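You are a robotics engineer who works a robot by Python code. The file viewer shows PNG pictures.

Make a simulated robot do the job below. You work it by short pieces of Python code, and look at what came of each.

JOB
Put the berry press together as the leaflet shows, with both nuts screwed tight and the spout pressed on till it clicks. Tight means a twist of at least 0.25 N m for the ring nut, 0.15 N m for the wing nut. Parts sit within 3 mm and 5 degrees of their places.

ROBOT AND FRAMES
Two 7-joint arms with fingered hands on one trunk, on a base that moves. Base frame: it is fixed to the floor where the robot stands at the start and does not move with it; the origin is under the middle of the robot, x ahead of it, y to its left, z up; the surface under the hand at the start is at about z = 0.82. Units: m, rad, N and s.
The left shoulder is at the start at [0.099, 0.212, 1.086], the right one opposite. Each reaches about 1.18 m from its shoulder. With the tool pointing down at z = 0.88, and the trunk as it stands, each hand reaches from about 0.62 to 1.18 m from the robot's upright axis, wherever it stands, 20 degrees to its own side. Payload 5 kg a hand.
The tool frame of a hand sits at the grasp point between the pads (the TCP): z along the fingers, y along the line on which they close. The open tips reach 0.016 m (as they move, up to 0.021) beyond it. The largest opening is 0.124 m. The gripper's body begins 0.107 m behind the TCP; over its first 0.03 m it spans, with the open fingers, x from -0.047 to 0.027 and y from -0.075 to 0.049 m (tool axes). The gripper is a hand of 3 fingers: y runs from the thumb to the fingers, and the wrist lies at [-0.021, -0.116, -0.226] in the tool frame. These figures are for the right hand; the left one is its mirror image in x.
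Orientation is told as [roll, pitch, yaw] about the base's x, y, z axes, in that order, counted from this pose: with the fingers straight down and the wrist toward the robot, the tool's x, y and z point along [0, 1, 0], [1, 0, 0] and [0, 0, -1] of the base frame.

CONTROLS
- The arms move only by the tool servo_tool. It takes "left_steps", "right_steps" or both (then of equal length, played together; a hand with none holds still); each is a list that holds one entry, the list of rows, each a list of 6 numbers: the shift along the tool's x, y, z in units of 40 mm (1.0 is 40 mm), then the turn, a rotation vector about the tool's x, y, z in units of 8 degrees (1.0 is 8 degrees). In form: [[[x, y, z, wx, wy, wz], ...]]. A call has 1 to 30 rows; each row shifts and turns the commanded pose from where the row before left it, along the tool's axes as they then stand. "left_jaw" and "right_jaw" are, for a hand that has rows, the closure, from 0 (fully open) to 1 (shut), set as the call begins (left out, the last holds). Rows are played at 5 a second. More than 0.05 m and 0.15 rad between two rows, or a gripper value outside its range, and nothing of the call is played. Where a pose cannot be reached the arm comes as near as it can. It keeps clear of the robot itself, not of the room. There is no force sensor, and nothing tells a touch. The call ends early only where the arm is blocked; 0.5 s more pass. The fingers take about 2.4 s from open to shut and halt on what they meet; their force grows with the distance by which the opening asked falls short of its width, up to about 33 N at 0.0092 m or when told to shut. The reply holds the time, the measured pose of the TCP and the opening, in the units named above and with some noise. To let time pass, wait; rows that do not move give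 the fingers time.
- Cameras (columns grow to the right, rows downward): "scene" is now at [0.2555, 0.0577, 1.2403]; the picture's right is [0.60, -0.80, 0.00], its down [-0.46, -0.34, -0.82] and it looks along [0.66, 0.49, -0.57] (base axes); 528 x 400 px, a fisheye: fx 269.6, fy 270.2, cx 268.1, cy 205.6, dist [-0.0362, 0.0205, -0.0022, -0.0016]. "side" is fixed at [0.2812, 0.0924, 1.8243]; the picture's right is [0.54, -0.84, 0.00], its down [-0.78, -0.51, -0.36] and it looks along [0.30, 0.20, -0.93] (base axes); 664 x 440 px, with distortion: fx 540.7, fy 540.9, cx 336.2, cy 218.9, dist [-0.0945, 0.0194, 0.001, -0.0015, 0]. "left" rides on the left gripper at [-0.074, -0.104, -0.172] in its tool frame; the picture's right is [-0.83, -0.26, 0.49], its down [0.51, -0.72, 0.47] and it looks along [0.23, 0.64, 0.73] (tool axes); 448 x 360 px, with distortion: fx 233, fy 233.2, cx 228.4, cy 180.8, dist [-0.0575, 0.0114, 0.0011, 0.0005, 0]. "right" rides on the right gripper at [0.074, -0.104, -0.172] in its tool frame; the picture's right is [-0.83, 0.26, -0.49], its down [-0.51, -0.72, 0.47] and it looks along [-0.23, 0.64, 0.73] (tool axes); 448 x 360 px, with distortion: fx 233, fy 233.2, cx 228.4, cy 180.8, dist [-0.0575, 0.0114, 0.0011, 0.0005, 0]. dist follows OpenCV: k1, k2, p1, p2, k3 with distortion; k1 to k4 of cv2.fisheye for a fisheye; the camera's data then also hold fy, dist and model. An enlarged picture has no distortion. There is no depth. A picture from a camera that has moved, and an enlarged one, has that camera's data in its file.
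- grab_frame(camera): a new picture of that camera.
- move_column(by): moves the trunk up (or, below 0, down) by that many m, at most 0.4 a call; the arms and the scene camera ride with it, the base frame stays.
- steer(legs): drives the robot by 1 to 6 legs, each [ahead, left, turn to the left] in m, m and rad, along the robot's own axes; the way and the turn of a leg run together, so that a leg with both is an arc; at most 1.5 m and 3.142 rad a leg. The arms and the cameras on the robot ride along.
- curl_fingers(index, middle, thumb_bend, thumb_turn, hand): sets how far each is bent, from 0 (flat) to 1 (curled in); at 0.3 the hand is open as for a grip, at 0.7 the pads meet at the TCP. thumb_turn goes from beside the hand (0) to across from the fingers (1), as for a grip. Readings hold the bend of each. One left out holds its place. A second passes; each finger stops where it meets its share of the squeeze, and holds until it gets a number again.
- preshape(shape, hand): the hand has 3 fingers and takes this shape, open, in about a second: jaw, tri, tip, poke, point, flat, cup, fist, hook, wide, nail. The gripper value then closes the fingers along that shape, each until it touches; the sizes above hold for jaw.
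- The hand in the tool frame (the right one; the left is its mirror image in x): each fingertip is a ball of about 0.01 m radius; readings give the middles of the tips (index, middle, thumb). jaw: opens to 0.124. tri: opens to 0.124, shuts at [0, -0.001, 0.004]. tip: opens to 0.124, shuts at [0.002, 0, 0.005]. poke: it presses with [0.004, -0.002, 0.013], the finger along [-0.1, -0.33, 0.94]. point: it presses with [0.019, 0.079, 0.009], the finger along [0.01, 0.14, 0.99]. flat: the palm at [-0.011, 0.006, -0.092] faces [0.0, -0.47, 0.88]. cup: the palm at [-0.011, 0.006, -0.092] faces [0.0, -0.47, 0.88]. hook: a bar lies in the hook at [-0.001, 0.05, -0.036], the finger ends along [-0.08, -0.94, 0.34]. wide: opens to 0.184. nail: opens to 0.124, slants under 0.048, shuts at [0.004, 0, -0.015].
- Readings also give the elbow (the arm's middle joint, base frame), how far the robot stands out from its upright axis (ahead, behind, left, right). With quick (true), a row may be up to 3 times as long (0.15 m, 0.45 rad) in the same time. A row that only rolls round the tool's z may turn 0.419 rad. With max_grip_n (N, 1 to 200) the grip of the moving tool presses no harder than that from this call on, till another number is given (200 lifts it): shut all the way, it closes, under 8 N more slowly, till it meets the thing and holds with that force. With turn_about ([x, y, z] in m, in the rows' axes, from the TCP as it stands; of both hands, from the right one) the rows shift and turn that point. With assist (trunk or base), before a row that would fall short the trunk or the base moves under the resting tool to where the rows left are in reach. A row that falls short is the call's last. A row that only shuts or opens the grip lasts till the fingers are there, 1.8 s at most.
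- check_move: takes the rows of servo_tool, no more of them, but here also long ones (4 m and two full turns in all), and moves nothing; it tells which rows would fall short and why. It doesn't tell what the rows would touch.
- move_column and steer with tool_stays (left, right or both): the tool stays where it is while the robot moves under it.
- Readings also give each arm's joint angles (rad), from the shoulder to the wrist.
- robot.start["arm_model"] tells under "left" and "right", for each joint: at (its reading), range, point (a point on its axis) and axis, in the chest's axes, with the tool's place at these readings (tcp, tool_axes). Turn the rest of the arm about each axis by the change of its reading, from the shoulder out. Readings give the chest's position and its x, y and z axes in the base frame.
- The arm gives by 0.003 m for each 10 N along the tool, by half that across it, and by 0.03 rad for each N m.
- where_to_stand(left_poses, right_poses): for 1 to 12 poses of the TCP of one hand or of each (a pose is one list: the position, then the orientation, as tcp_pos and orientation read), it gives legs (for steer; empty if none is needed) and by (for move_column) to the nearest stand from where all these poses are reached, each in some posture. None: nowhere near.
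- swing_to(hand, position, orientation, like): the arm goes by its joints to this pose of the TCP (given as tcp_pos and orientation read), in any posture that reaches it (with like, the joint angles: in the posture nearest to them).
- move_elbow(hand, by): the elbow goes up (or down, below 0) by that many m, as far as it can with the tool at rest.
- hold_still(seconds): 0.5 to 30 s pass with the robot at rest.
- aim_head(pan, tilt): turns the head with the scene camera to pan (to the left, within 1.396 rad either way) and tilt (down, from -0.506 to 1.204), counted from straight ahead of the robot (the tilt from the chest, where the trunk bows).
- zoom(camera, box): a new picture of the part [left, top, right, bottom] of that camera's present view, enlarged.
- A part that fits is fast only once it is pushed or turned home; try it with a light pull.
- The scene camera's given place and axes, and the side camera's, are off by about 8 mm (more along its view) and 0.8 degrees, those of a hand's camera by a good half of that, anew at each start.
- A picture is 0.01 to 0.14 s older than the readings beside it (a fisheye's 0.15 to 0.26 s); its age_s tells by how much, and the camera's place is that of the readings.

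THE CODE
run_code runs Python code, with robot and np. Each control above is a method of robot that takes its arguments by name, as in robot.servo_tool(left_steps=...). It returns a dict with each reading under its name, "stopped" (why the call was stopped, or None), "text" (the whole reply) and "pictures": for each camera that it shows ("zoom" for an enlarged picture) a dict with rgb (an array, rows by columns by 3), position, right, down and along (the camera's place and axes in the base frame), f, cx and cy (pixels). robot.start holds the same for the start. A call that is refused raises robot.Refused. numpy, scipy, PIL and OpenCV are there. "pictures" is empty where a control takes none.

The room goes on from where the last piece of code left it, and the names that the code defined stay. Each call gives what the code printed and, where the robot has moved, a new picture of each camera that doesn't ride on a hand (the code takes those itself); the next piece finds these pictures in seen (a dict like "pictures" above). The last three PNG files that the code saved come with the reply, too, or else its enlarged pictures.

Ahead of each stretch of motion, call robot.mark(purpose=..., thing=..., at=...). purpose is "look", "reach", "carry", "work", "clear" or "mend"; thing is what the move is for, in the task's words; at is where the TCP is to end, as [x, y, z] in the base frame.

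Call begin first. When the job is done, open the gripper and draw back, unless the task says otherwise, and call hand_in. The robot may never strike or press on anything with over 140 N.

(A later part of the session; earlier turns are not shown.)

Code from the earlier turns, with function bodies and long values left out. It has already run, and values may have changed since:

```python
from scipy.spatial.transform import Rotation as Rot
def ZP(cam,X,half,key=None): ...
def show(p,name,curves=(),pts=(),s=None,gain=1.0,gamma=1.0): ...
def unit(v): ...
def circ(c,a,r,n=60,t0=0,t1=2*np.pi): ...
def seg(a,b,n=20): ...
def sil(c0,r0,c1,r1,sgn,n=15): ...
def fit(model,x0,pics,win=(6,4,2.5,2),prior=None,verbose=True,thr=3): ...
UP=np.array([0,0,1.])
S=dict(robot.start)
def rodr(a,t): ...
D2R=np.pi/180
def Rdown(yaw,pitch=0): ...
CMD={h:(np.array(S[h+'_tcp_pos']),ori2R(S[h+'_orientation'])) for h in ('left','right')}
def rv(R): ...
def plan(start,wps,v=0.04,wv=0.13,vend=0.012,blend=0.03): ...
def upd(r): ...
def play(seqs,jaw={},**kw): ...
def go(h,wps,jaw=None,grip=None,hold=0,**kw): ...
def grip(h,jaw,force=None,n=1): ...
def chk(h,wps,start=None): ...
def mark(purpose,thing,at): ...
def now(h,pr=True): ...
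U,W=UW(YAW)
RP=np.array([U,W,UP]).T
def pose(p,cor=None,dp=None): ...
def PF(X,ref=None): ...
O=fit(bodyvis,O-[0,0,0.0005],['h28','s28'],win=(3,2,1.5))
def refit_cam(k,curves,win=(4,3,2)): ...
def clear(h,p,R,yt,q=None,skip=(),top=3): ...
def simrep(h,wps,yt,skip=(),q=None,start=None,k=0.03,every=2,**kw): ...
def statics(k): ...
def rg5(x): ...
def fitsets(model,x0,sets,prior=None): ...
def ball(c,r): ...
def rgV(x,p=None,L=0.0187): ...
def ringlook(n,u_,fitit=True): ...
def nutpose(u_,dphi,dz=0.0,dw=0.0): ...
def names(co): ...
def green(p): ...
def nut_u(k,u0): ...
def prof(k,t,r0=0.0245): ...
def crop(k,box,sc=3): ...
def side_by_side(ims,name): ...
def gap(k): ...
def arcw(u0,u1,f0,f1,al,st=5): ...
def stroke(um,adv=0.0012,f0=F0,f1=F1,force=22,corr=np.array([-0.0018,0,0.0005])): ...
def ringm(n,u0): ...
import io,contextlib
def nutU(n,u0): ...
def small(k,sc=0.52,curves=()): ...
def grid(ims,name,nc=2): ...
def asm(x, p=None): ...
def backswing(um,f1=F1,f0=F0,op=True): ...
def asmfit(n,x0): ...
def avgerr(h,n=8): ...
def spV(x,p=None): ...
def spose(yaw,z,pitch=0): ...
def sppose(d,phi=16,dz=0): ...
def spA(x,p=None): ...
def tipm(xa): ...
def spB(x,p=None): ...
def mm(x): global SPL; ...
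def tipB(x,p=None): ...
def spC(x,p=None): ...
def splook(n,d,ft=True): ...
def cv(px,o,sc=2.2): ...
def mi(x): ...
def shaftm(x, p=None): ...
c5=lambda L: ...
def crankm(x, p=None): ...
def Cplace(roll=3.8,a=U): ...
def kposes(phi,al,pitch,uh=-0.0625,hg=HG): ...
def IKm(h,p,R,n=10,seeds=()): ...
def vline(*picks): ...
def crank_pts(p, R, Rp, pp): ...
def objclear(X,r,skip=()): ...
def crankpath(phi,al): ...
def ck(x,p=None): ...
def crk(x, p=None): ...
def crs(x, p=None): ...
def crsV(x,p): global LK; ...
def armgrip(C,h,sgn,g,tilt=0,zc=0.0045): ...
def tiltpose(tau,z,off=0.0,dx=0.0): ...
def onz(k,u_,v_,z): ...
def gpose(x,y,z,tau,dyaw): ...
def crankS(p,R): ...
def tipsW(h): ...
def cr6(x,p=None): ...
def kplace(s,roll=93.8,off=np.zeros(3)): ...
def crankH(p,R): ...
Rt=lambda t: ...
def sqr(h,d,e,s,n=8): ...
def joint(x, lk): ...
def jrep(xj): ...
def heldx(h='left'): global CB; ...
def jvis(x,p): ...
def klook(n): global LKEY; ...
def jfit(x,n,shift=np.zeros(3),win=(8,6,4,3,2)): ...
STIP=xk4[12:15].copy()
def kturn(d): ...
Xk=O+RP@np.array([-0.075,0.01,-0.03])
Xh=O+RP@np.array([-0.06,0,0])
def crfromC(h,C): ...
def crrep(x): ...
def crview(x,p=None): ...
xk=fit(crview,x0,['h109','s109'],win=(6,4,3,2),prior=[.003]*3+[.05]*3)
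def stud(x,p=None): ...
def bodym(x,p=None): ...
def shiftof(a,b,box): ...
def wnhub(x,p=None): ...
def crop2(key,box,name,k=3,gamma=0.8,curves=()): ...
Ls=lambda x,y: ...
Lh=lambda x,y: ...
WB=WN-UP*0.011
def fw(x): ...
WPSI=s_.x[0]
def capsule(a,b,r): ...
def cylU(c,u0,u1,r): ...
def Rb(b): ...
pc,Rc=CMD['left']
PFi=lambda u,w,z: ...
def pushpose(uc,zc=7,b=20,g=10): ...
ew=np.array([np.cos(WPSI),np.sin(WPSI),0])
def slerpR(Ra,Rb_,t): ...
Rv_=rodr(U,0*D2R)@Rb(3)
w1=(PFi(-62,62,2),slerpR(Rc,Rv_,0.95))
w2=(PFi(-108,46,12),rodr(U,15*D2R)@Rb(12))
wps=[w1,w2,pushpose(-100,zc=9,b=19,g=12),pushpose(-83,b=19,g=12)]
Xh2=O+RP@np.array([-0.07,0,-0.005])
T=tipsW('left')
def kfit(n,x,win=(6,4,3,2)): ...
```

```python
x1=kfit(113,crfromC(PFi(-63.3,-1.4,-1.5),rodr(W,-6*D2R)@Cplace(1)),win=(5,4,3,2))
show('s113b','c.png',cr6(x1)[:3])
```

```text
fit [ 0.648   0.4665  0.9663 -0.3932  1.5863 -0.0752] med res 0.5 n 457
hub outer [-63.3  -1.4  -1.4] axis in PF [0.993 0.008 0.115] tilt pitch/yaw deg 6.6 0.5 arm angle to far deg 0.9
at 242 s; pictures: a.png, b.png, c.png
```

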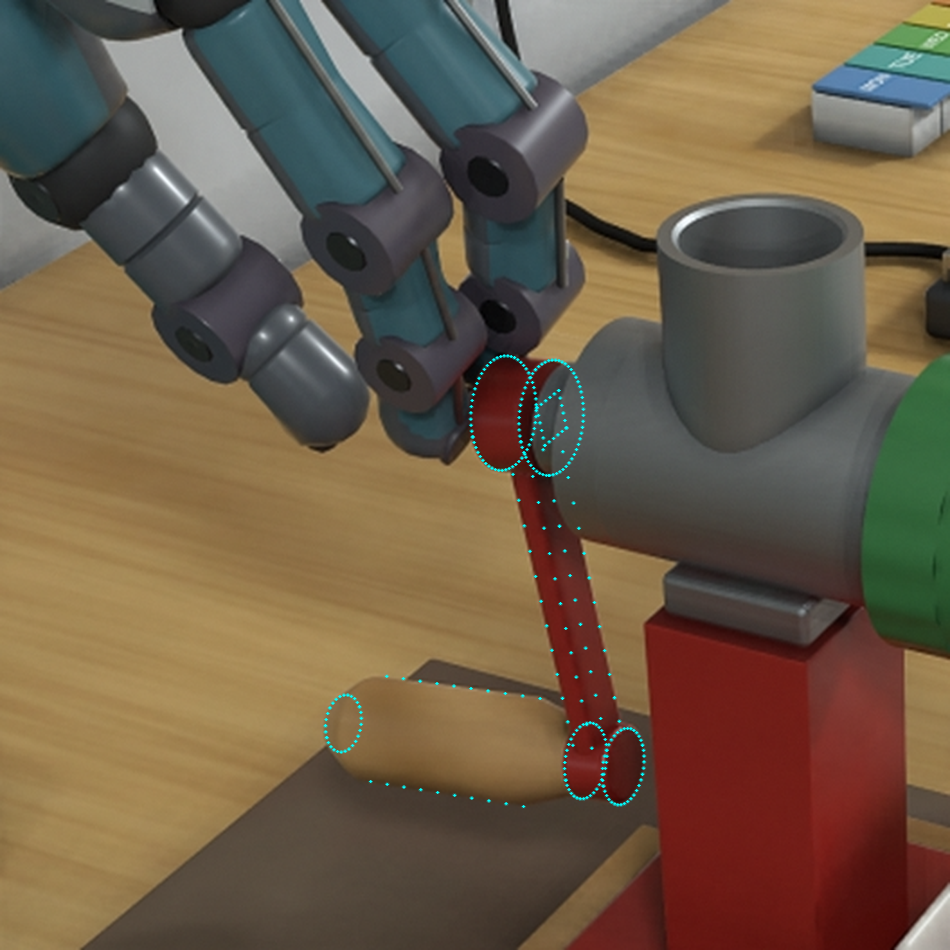

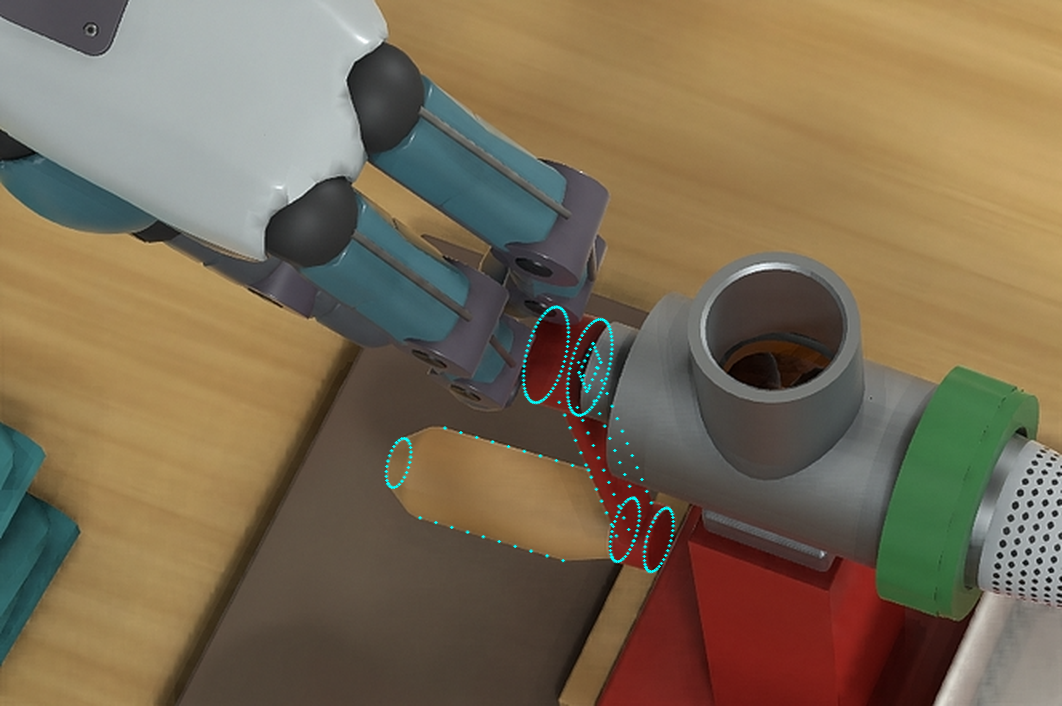

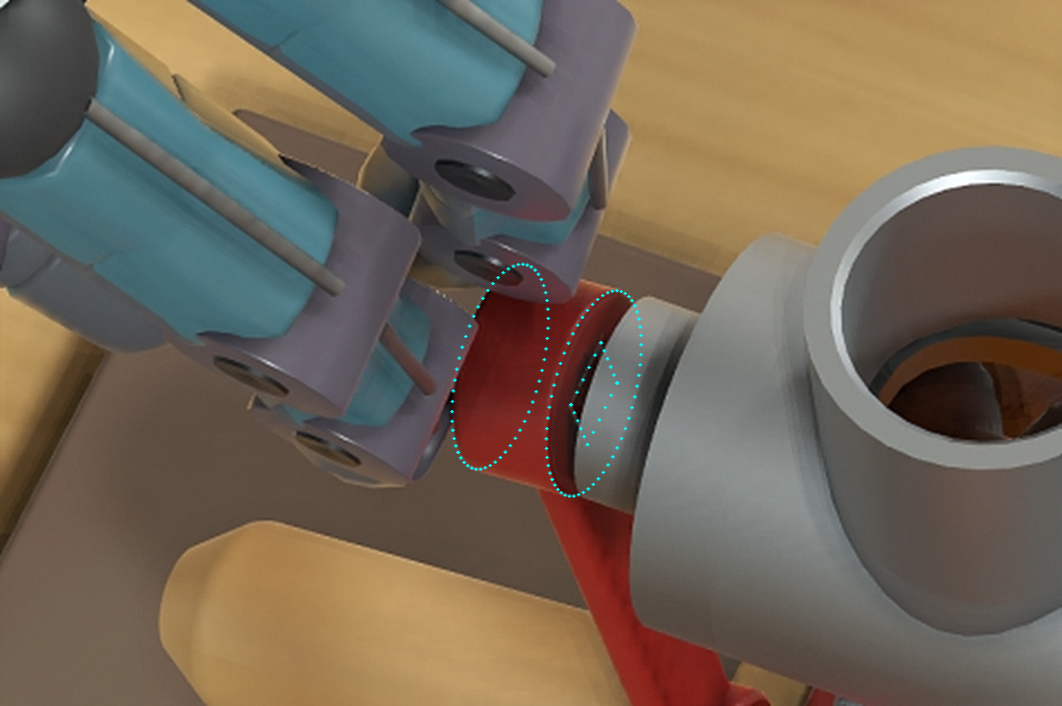

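```python
Rw=Rdown(-np.pi/2+WPSI); PW=WB+ew*0.014+UP*0.0205
pb,Rb_=pushpose(-86,zc=7,b=19,g=12)
wA=(pb,Rb_); wB=(pb-U*0.012+UP*0.035-W*0.035,Rb_); wC=(np.array([0.575,0.30,1.00]),slerpR(Rb_,Rw,0.55)); wD=(PW+np.array([0,0.04,0.085]),Rw); wE=(PW+UP*0.06,Rw)
wps=[wA,wB,wC,wD,wE]
qq=simrep('left',wps,0.018,every=2,blend=0.012,v=0.04)
print(np.round(qq,2)); chk('left',wps+[(PW,Rw)])
print(S['right_elbow'],CMD['right'][0])
```

```text
0 [-107.6  -14.    13. ] e0.000 m0.35 elb [0.14 0.69 1.1 ] [(10, 'shaft', 'mid2'), (14, 'khub', 'mid2')]
2 [-76.  -53.1  37.9] e0.000 m0.43 elb [0.12 0.69 1.09] [(28, 'barrel', 'mid2'), (28, 'neck', 'mid1')]
4 [ -0.5 -76.9  35.3] e0.000 m0.48 elb [0.14 0.69 1.11] [(35, 'neck', 'mid2'), (39, 'barrel', 'mid2')]
6 [  75.1 -100.7   32.7] e0.000 m0.46 elb [0.18 0.68 1.15] [(67, 'barrel', 'thumb3'), (68, 'screen', 'mid2')]
8 [ 151.  -115.3   15.9] e0.000 m0.39 elb [0.23 0.66 1.2 ] [(73, 'spoutf', 'mid2'), (86, 'screen', 'mid2')]
10 [ 226.8 -128.2   -3.4] e0.000 m0.36 elb [0.3  0.62 1.24] [(92, 'spoutf', 'thumb2'), (98, 'cup', 'thumb3')]
12 [ 302.6 -141.   -22.7] e0.000 m0.30 elb [0.36 0.56 1.28] [(83, 'wing', 'idx2'), (99, 'mat', 'thumb3')]
14 [ 359.2 -151.2  -46.8] e0.000 m0.16 elb [0.41 0.51 1.3 ] [(53, 'wing', 'idx2'), (75, 'mat', 'thumb3')]
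15 [ 373.2 -153.9  -55.7] e0.000 m0.13 elb [0.42 0.5  1.3 ] [(43, 'wing', 'thumb3'), (66, 'mat', 'thumb3')]
[-0.33  2.44  0.94  2.12  2.26 -0.59 -0.6 ]
every row is in reach
left fingertips at the last pose, as now bent (base frame): [[0.571, -0.01, 0.848], [0.596, -0.009, 0.848], [0.58, 0.029, 0.849]]
[0.4681, -0.5145, 1.1447] [ 0.745 -0.05   1.04 ]
at 242 s; pictures: scene, side
```

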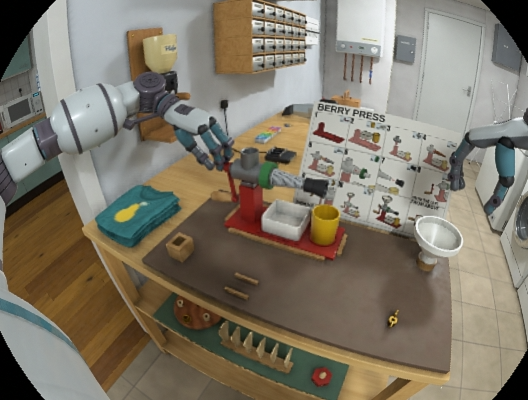

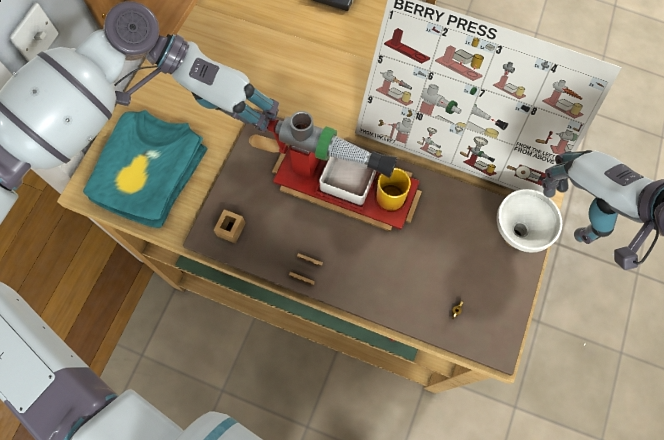

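```python
s1=[pushpose(u_,zc=z_,b=19,g=12) for u_,z_ in ((-76,5.5),(-81,6.5),(-91,11))]
s2=plan(s1[-1],[(s1[-1][0]-U*0.008+UP*0.03-W*0.02,Rb_),wC,wD,(PW+UP*0.055,Rw)],blend=0.015,v=0.04)
for p,R in s1+s2[:4]: print(PF(p),clear('left',p,R,0.018,None,(),2))
mark('reach','wing nut',PW)
r=play({'left':s1+s2+[s2[-1]]},{})
r=upd(robot.preshape(shape='tip',hand='left')); print(r['text'])
print(S['left_fingertips'],S['left_bend'],S['left_gripper_width'])
```

```text
[-94.6  -5.    2.8] [(-1, 'khub', 'mid2'), (0, 'shaft', 'idx2')]
[-99.6  -5.2   3.8] [(2, 'shaft', 'idx2'), (3, 'khub', 'mid2')]
[-109.6   -6.2    8.2] [(10, 'shaft', 'mid2'), (13, 'khub', 'mid2')]
[-114.3  -17.8   25.6] [(24, 'shaft', 'mid2'), (27, 'khub', 'mid2')]
[-94.1 -35.2  37.5] [(27, 'khub', 'mid2'), (32, 'shaft', 'mid2')]
[-58.  -49.   36.5] [(13, 'neck', 'mid1'), (19, 'barrel', 'mid2')]
[-22.  -62.8  35.4] [(18, 'neck', 'mid2'), (27, 'barrel', 'mid2')]
left t 246.2 tcp [0.5799 0.0096 0.9089] err mm [-0.3  0.4  1.9] rot deg [ 0.17 -0.23  0.06] w 0.0162 q [-0.332, 2.429, 0.962, 2.129, 2.229, -0.609, -0.571] elbow [0.4224, 0.5026, 1.2886] chest [0.0821, 0.0007, 1.0978] [-0.0034, -0.0049, 0.0] stopped None
clock: 247.1
left_tcp_pos: [0.5803, 0.0096, 0.9087]
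left_orientation: [0.004, 0.003, -1.558]
left_gripper_width: 0.1163
left_shape: tip
left_bend: [0.31, 0.91, 0.34, 0.98]
left_fingertips: [[0.0001, 0.0688, 0.0046], [0.0133, -0.006, -0.0529], [-0.0002, -0.071, 0.0014]]
left_joint angles: [-0.333, 2.428, 0.962, 2.129, 2.229, -0.607, -0.572]
left_elbow: [0.4238, 0.5028, 1.2862]
right_tcp_pos: [0.7446, -0.0497, 1.0432]
right_orientation: [-0.002, 0.004, 0.96]
right_gripper_width: 0.0609
right_shape: jaw
right_bend: [0.5, 0.5, 0.51, 1.0]
right_fingertips: [[0.0082, 0.0402, 0.0046], [-0.0163, 0.0401, 0.0049], [0.0, -0.0422, 0.003]]
right_joint angles: [2.339, 0.756, -1.363, 1.806, 1.663, -1.201, 0.129]
right_elbow: [0.4681, -0.5145, 1.1447]
trunk travel left (down, up): [-0.275, 0.288]
robot x, y, heading: [-0.0034, -0.0049, 0.0]
stands out: [0.816, 0.297, 0.594, 0.6]
chest position: [0.0825, 0.0006, 1.0978]
chest axes: [[0.8074, 0.0, -0.59], [0.0, 1.0, 0.0], [0.59, 0.0, 0.8074]]
head pan, tilt: [0.639, 0.609]
[[0.0001, 0.0688, 0.0046], [0.0133, -0.006, -0.0529], [-0.0002, -0.071, 0.0014]] [0.31, 0.91, 0.34, 0.98] 0.1163
at 247 s; pictures: scene, side
```

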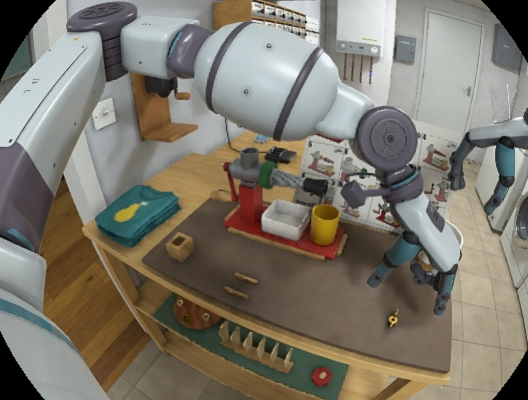

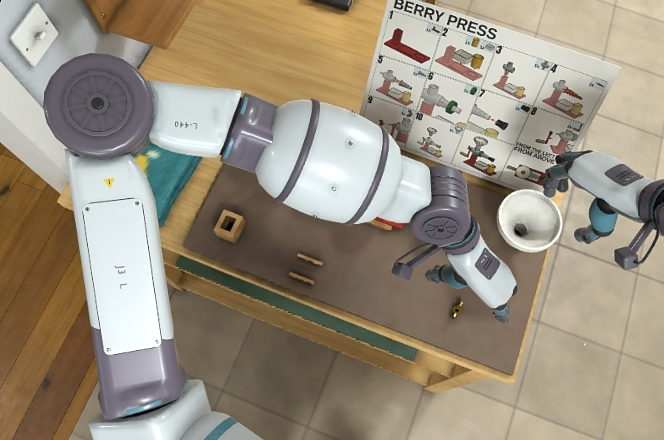

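```python
r=go('left',[(PW+UP*0.004,Rw)],jaw=0.81,v=0.007,vend=0.004,hold=3)
print(S['left_fingertips'],S['left_bend']); T=tipsW('left'); print([np.round((t-WB)*1000,1) for t in T])
WPOLY=np.array([[0.0064,0.011],[0.0091,0.0191],[0.0159,0.0206],[0.020,0.0148],[0.0165,0.0055],[0.008,0.003]])
def wnm(b,Rn):
    """b: centre of the bottom face; Rn columns: wing direction, normal, axis toward the wings"""
    e,n,a=Rn.T; cs=[circ(b+a*0.011,a,0.0081,50),circ(b+a*0.011,a,0.0034,24),circ(b,a,0.0081,50),circ(b,a,0.0034,24)]
    for g in(1,-1):
        for s in(1,-1): cs.append(np.concatenate([seg(b+e*g*p[0]+a*p[1]+n*s*0.0017,b+e*g*q[0]+a*q[1]+n*s*0.0017,6) for p,q in zip(WPOLY[:-1],WPOLY[1:])]))
    return cs
RN0=np.array([ew,np.cross(UP,ew),UP]).T
Xn=WB+UP*0.015+ew*0.005
ZP('side',Xn,0.04,'s114'); ZP('scene',Xn,0.05,'h114'); ZP('left',Xn,0.035,'l114')
balls=lambda T:[ (lambda o,t=t,r=r:circ(t,unit(o-t),r,40)) for t,r in ((T[0],0.010),(T[2],0.0112))]
for k,n in(('s114','a.png'),('h114','b.png'),('l114','c.png')): show(k,n,wnm(WB,RN0)+balls(T),gamma=0.8)
```

```text
left t 251.6 tcp [0.5782 0.0085 0.8573] err mm [-2.  -0.7  1.3] rot deg [ 0.17 -0.23  0.06] w 0.0209 q [-0.428, 2.435, 0.955, 2.136, 2.1, -0.555, -0.52] elbow [0.4419, 0.5007, 1.2564] chest [0.082, -0.0006, 1.0966] [-0.0034, -0.0049, 0.0] stopped None
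[[-0.0018, 0.0192, 0.0054], [0.0128, -0.0037, -0.0565], [-0.0003, -0.0213, 0.003]] [0.63, 0.93, 0.63, 1.0]
[array([ 10.7, -20.3,  19.6]), array([24.8,  2.6, 81.6]), array([11.7, 20.2, 22.1])]
at 252 s; pictures: scene, side, a.png, b.png, c.png
```

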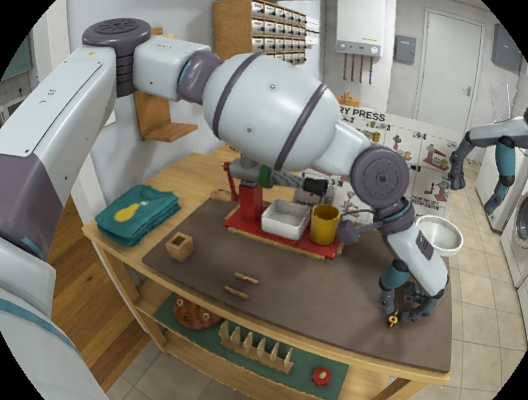

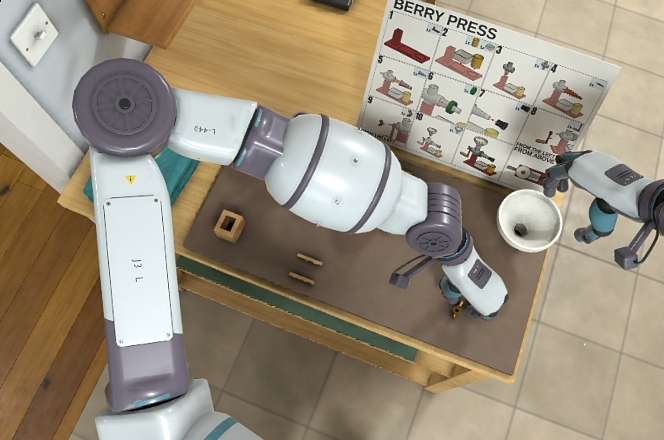

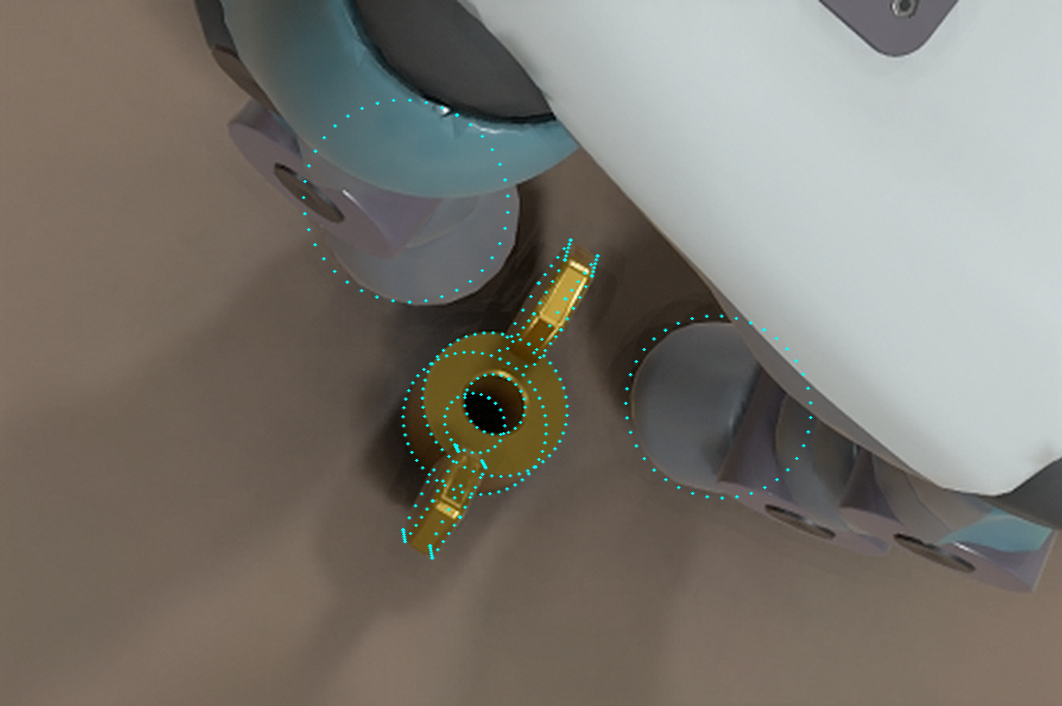

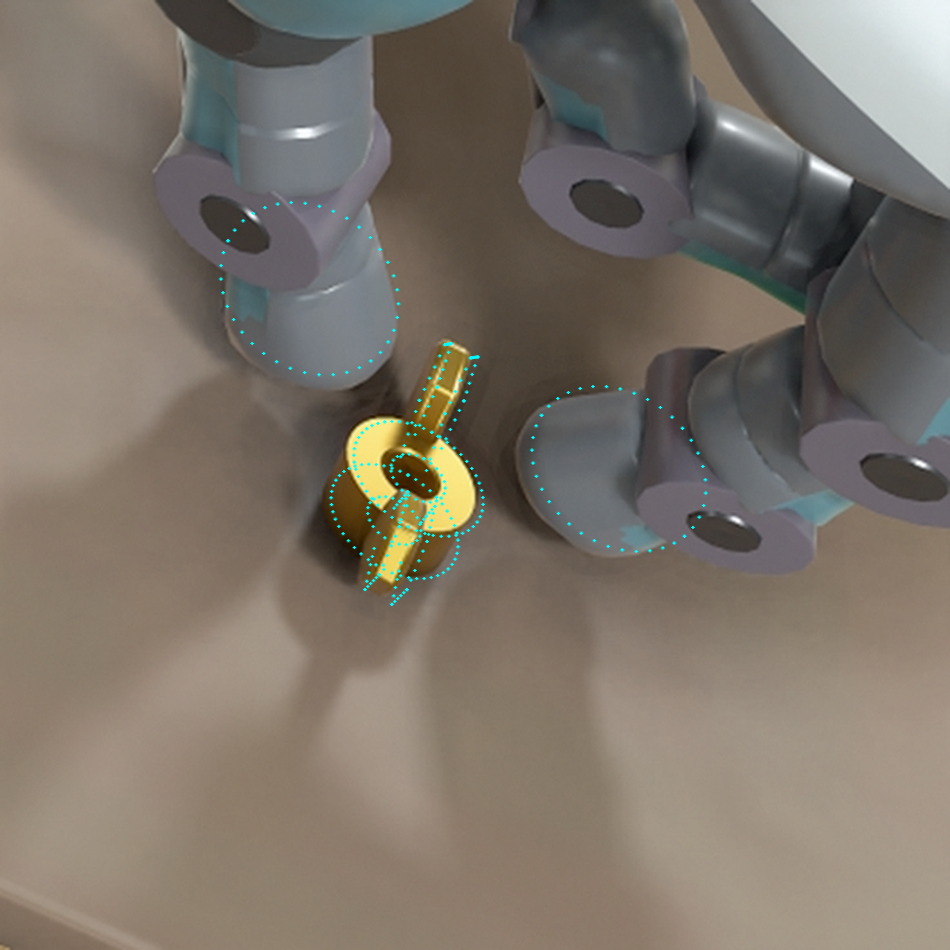

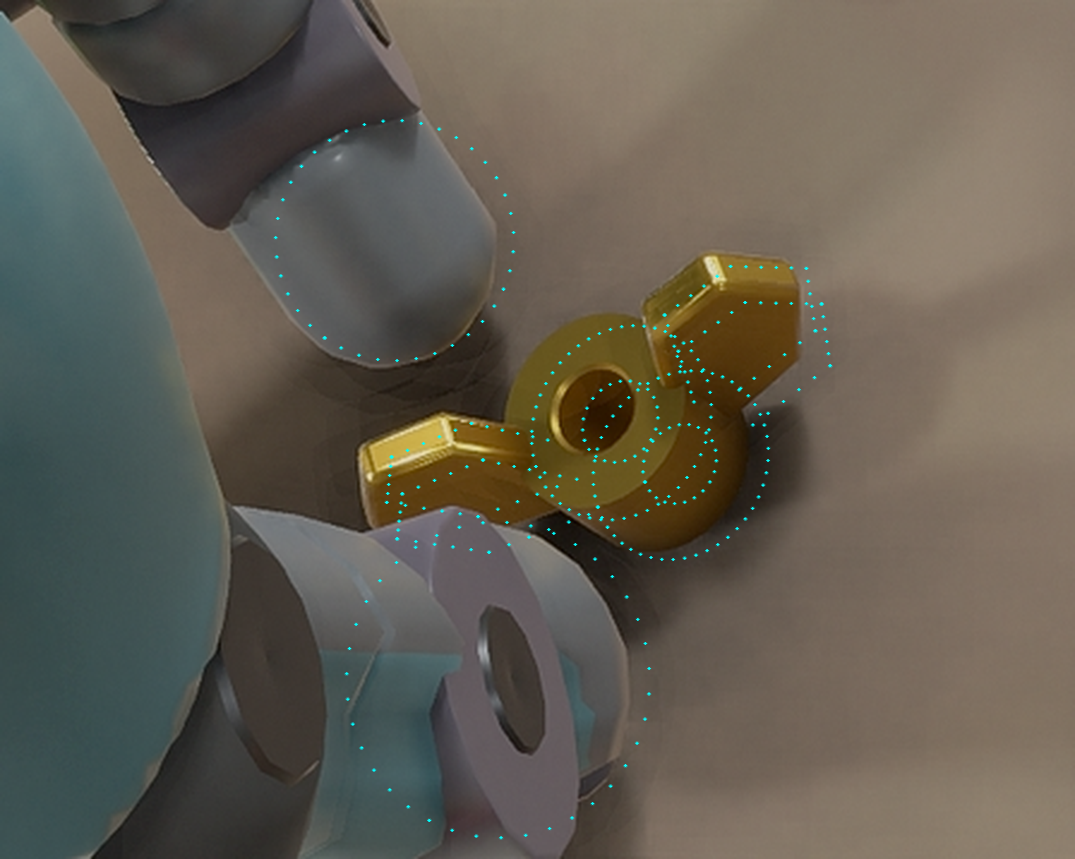

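```python
now('left')
pg=CMD['left'][0]+np.array([0.0027,0.0003,-0.0042])
r=go('left',[(pg,Rw)],v=0.002,vend=0.002,hold=1)
now('left')
r=grip('left',1.0,14)
now('left'); T=tipsW('left'); print([np.round((t-WB)*1000,1) for t in T])
ZP('side',Xn,0.04,'s115'); ZP('scene',Xn,0.05,'h115'); ZP('left',Xn,0.035,'l115')
for k,n in(('s115','a.png'),('h115','b.png'),('l115','c.png')): show(k,n,wnm(WB,RN0)[:2]+balls(T),gamma=0.8)
```

```text
now left [0.5788 0.0073 0.8559] err mm [-1.4 -1.9 -0.2] rot deg [ 0.13 -0.22  0.13]
left t 252.6 tcp [0.5836 0.0078 0.8533] err mm [ 0.7 -1.7  1.5] rot deg [ 0.17 -0.23  0.06] w 0.0223 q [-0.436, 2.435, 0.956, 2.128, 2.1, -0.555, -0.527] elbow [0.4443, 0.5005, 1.252] chest [0.0819, -0.0007, 1.0966] [-0.0034, -0.0049, 0.0] stopped None
now left [0.5825 0.0071 0.8525] err mm [-0.4 -2.4  0.7] rot deg [ 0.08 -0.28  0.17]
left t 254.1 tcp [0.5836 0.0079 0.8534] err mm [ 0.7 -1.6  1.6] rot deg [ 0.17 -0.23  0.06] w 0.001 q [-0.436, 2.435, 0.956, 2.128, 2.1, -0.555, -0.527] elbow [0.4443, 0.5005, 1.252] chest [0.0819, -0.0007, 1.0966] [-0.0034, -0.0049, 0.0] stopped None
tips [[-0.0034, 0.0097, 0.0055], [0.013, -0.0038, -0.0591], [-0.0009, -0.0092, 0.003]] [0.69, 0.94, 0.7, 1.0]
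now left [0.5825 0.0072 0.8525] err mm [-0.4 -2.3  0.7] rot deg [ 0.08 -0.29  0.18]
[array([ 13.6, -11.2,  15.9]), array([29.6,  2.3, 80.6]), array([15.8,  7.7, 18.5])]
at 254 s; pictures: scene, side, a.png, b.png, c.png
```

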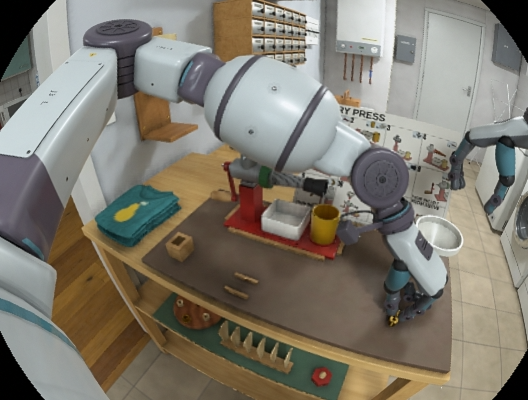

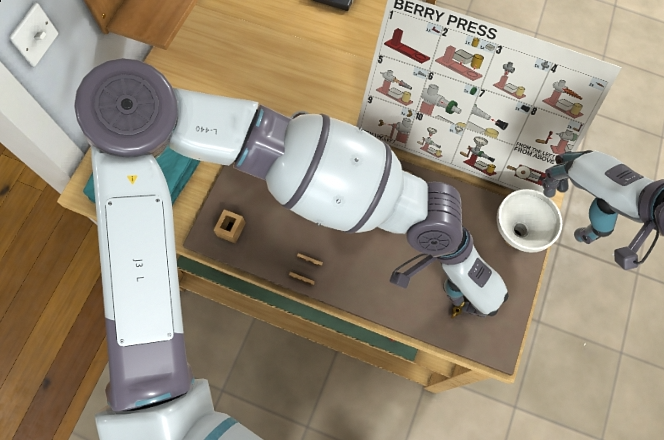

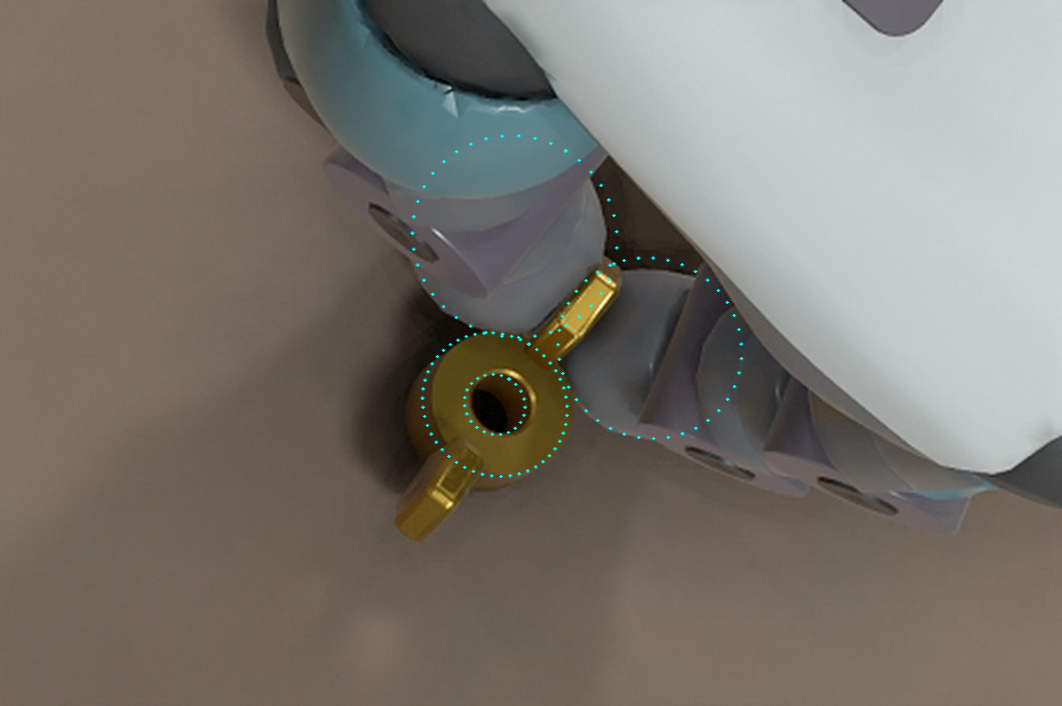

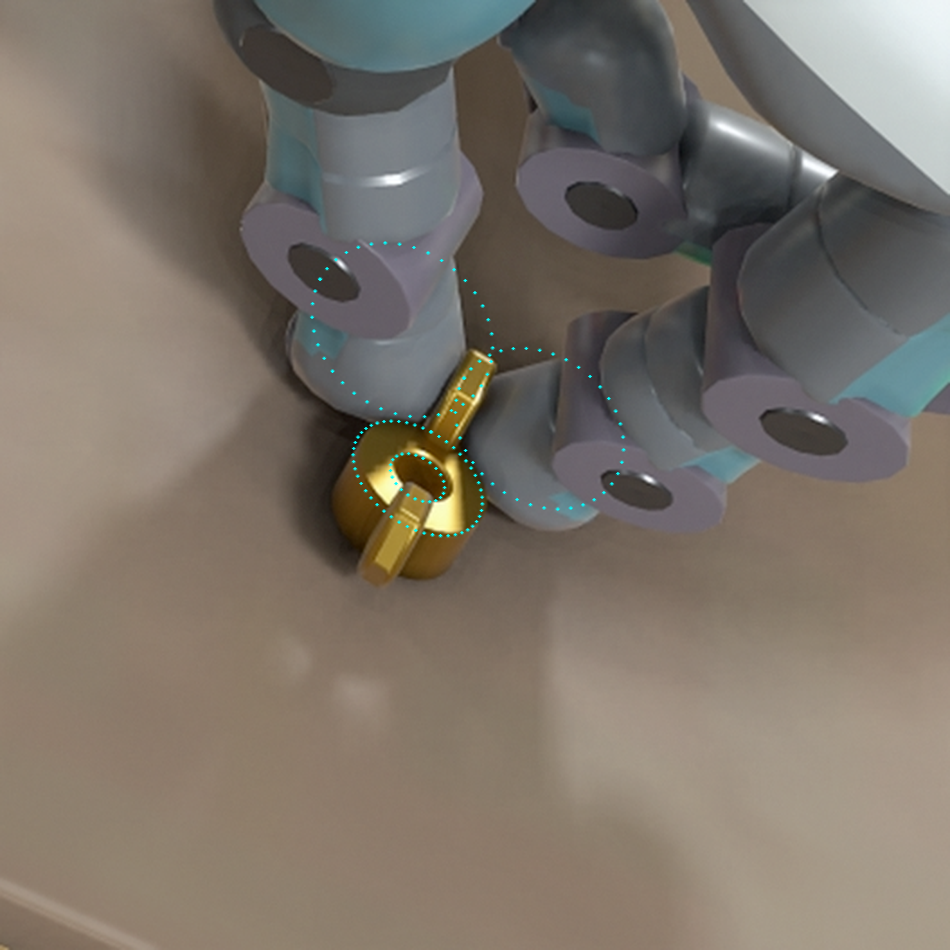

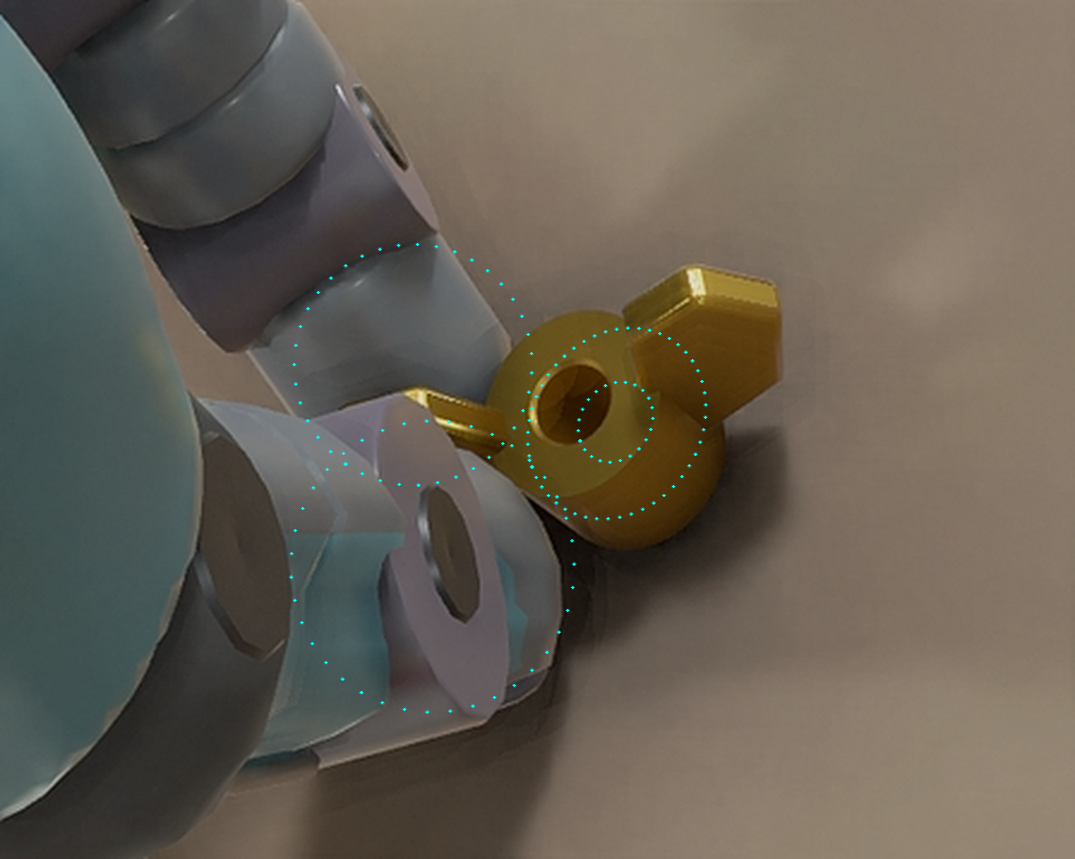

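```python
def wnx(x,p=None):
    return wnm(np.array(x[:3]),Rot.from_rotvec(x[3:6]).as_matrix()@RNB)
def wnvis(x,p):
    """only edges that face the camera"""
    b=np.array(x[:3]); Rn=Rot.from_rotvec(x[3:6]).as_matrix()@RNB; e,n,a=Rn.T; o=pose(p)[0]; v=unit(o-b); cs=wnm(b,Rn)
    vb=RNB.T@unit(o-XB0); 
    out=[cs[0],cs[1]] if vb[2]>0 else [cs[2],cs[3]]
    # far rim: half that lies on the silhouette
    t0=np.arctan2(vb[1],vb[0]); t=t0+np.linspace(-1.45,1.45,24); zz=0 if vb[2]>0 else 0.011
    out.append(b+a*zz+0.0081*(np.outer(np.cos(t),e)+np.outer(np.sin(t),n)))
    out+=[sil(b+a*0.001,0.0081,b+a*0.010,0.0081,g,8) for g in(1,-1)]
    out+=[cs[6],cs[7]]
    return out
def inhand(x):
    p,R=now('left',False); Rn=Rot.from_rotvec(x[3:6]).as_matrix()@RNB; b=R.T@(x[:3]-p); M=R.T@Rn
    print('nut bottom in tool mm',np.round(b*1000,1),'axis(-a) in tool',np.round(-M[:,2],3),'wing dir',np.round(M[:,0],3)); return b,M
RNB=RN0.copy(); XB0=WB.copy()
xa=fit(wnvis,np.r_[WB+[0.0005,-0.0003,0.0005],0.03,0.02,-0.12],['s115','h115'],win=(5,4,3,2),prior=[.003]*3+[.1]*3); ba,Ma=inhand(xa)
for k,n in(('s115','a.png'),('h115','b.png')): show(k,n,wnx(xa),gamma=0.8)
mark('carry','wing nut',STIP)
r=go('left',[(pg+UP*0.025,Rw)],v=0.008,vend=0.006,hold=3)
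print(S['left_fingertips'])
Xn2=Xn+UP*0.025
ZP('side',Xn2,0.04,'s116'); ZP('scene',Xn2,0.05,'h116'); ZP('left',Xn2,0.035,'l116')
def fromhand(b,M):
    p,R=now('left',False); return np.r_[p+R@b,rv(R@M@RNB.T)]
xb=fit(wnvis,fromhand(ba,Ma),['s116','h116'],win=(6,4,3,2),prior=[.003]*3+[.1]*3); bb,Mb=inhand(xb)
for k,n in(('s116','a.png'),('h116','b.png')): show(k,n,wnx(xb),gamma=0.8)
show('l116','c.png',gamma=0.8)
```

```text
fit [ 0.5665  0.0089  0.8315  0.0404  0.0331 -0.1408] med res 0.52 n 320
nut bottom in tool mm [-16.1  -1.9  20.9] axis(-a) in tool [-0.035 -0.042  0.999] wing dir [0.989 0.143 0.04 ]
left t 255.7 tcp [0.5843 0.008  0.8775] err mm [ 1.4 -1.5  0.7] rot deg [ 0.17 -0.23  0.06] w 0.0016 q [-0.414, 2.424, 0.984, 2.124, 2.135, -0.595, -0.532] elbow [0.4394, 0.5041, 1.2606] chest [0.0819, -0.0007, 1.0966] [-0.0034, -0.0049, 0.0] stopped None
[[-0.0054, 0.0096, 0.0042], [0.014, -0.0034, -0.0709], [-0.0009, -0.0092, 0.003]]
fit [ 0.5677  0.0103  0.8558  0.0909  0.029  -0.239 ] med res 0.54 n 274
nut bottom in tool mm [-16.7  -1.3  19.9] axis(-a) in tool [-0.023 -0.089  0.996] wing dir [0.97  0.238 0.043]
at 256 s; pictures: scene, side, a.png, b.png, c.png
```

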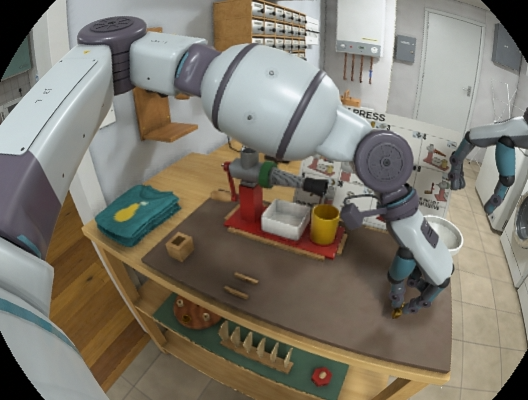

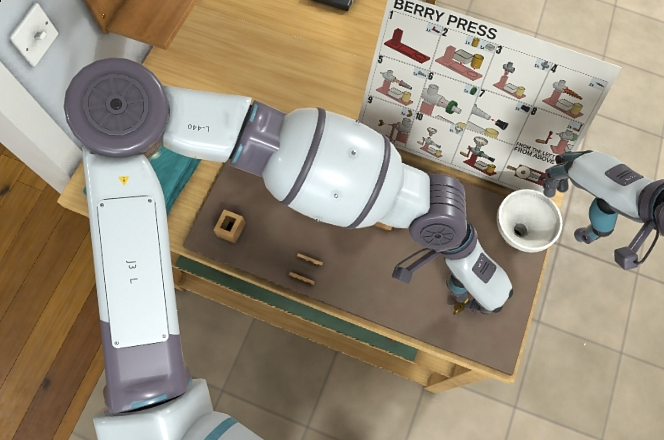

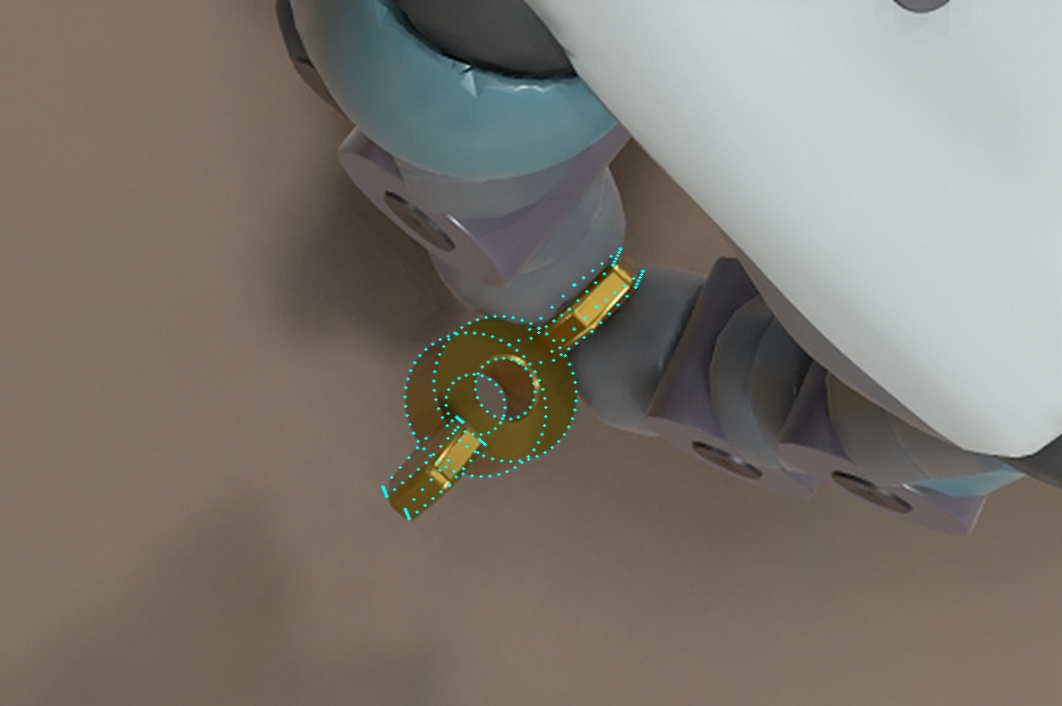

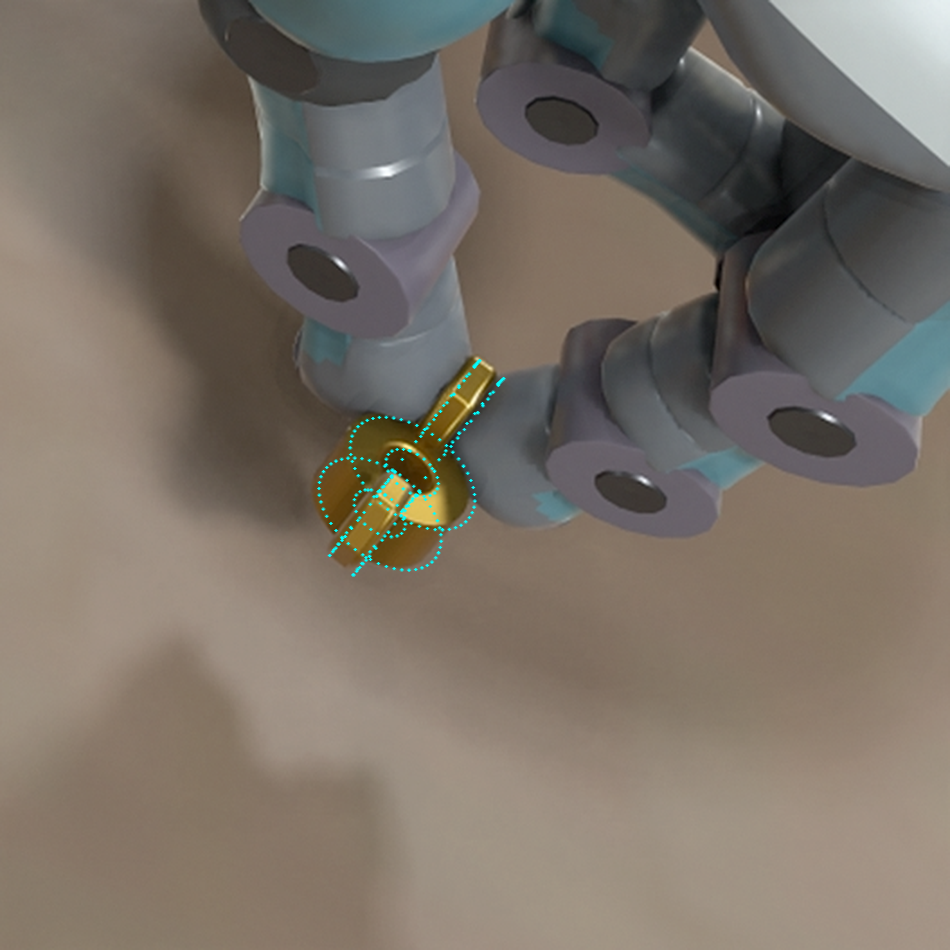

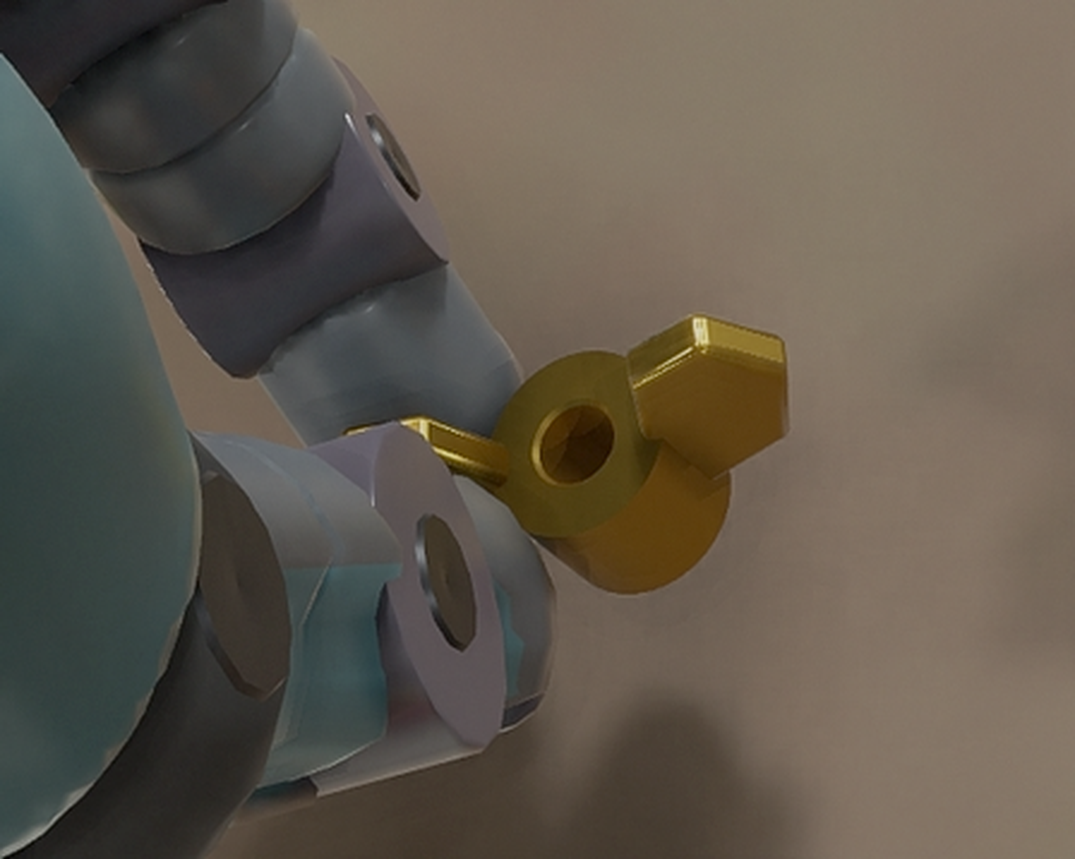

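```python
r=upd(robot.hold_still(seconds=0.7)); print(S['left_fingertips'],S['left_bend'])
ZP('side',Xn2,0.04,'s117'); ZP('scene',Xn2,0.05,'h117'); ZP('left',Xn2,0.035,'l117')
print('free wing',shiftof('l116','l117',(640,300,810,480)),'hub',shiftof('l116','l117',(520,380,640,500)),'thumb',shiftof('l116','l117',(380,480,520,720)),'index',shiftof('l116','l117',(330,90,470,280)))
xb=fit(wnvis,fromhand(bb,Mb),['s117','h117'],win=(4,3,2),prior=[.003]*3+[.1]*3); bb,Mb=inhand(xb)
show('l117','c.png',gamma=0.8)
```

```text
[[-0.0054, 0.0096, 0.0042], [0.014, -0.0034, -0.0709], [-0.0009, -0.0092, 0.003]] [0.7, 1.0, 0.7, 1.0]
free wing [0.04 0.03] hub [0.01 0.1 ] thumb [0.1  0.17] index [0.19 0.19]
fit [ 0.5675  0.0103  0.8558  0.093   0.05   -0.2373] med res 0.51 n 277
nut bottom in tool mm [-16.9  -1.4  19.9] axis(-a) in tool [-0.043 -0.094  0.995] wing dir [0.97  0.236 0.064]
at 256 s; pictures: scene, side, c.png
```

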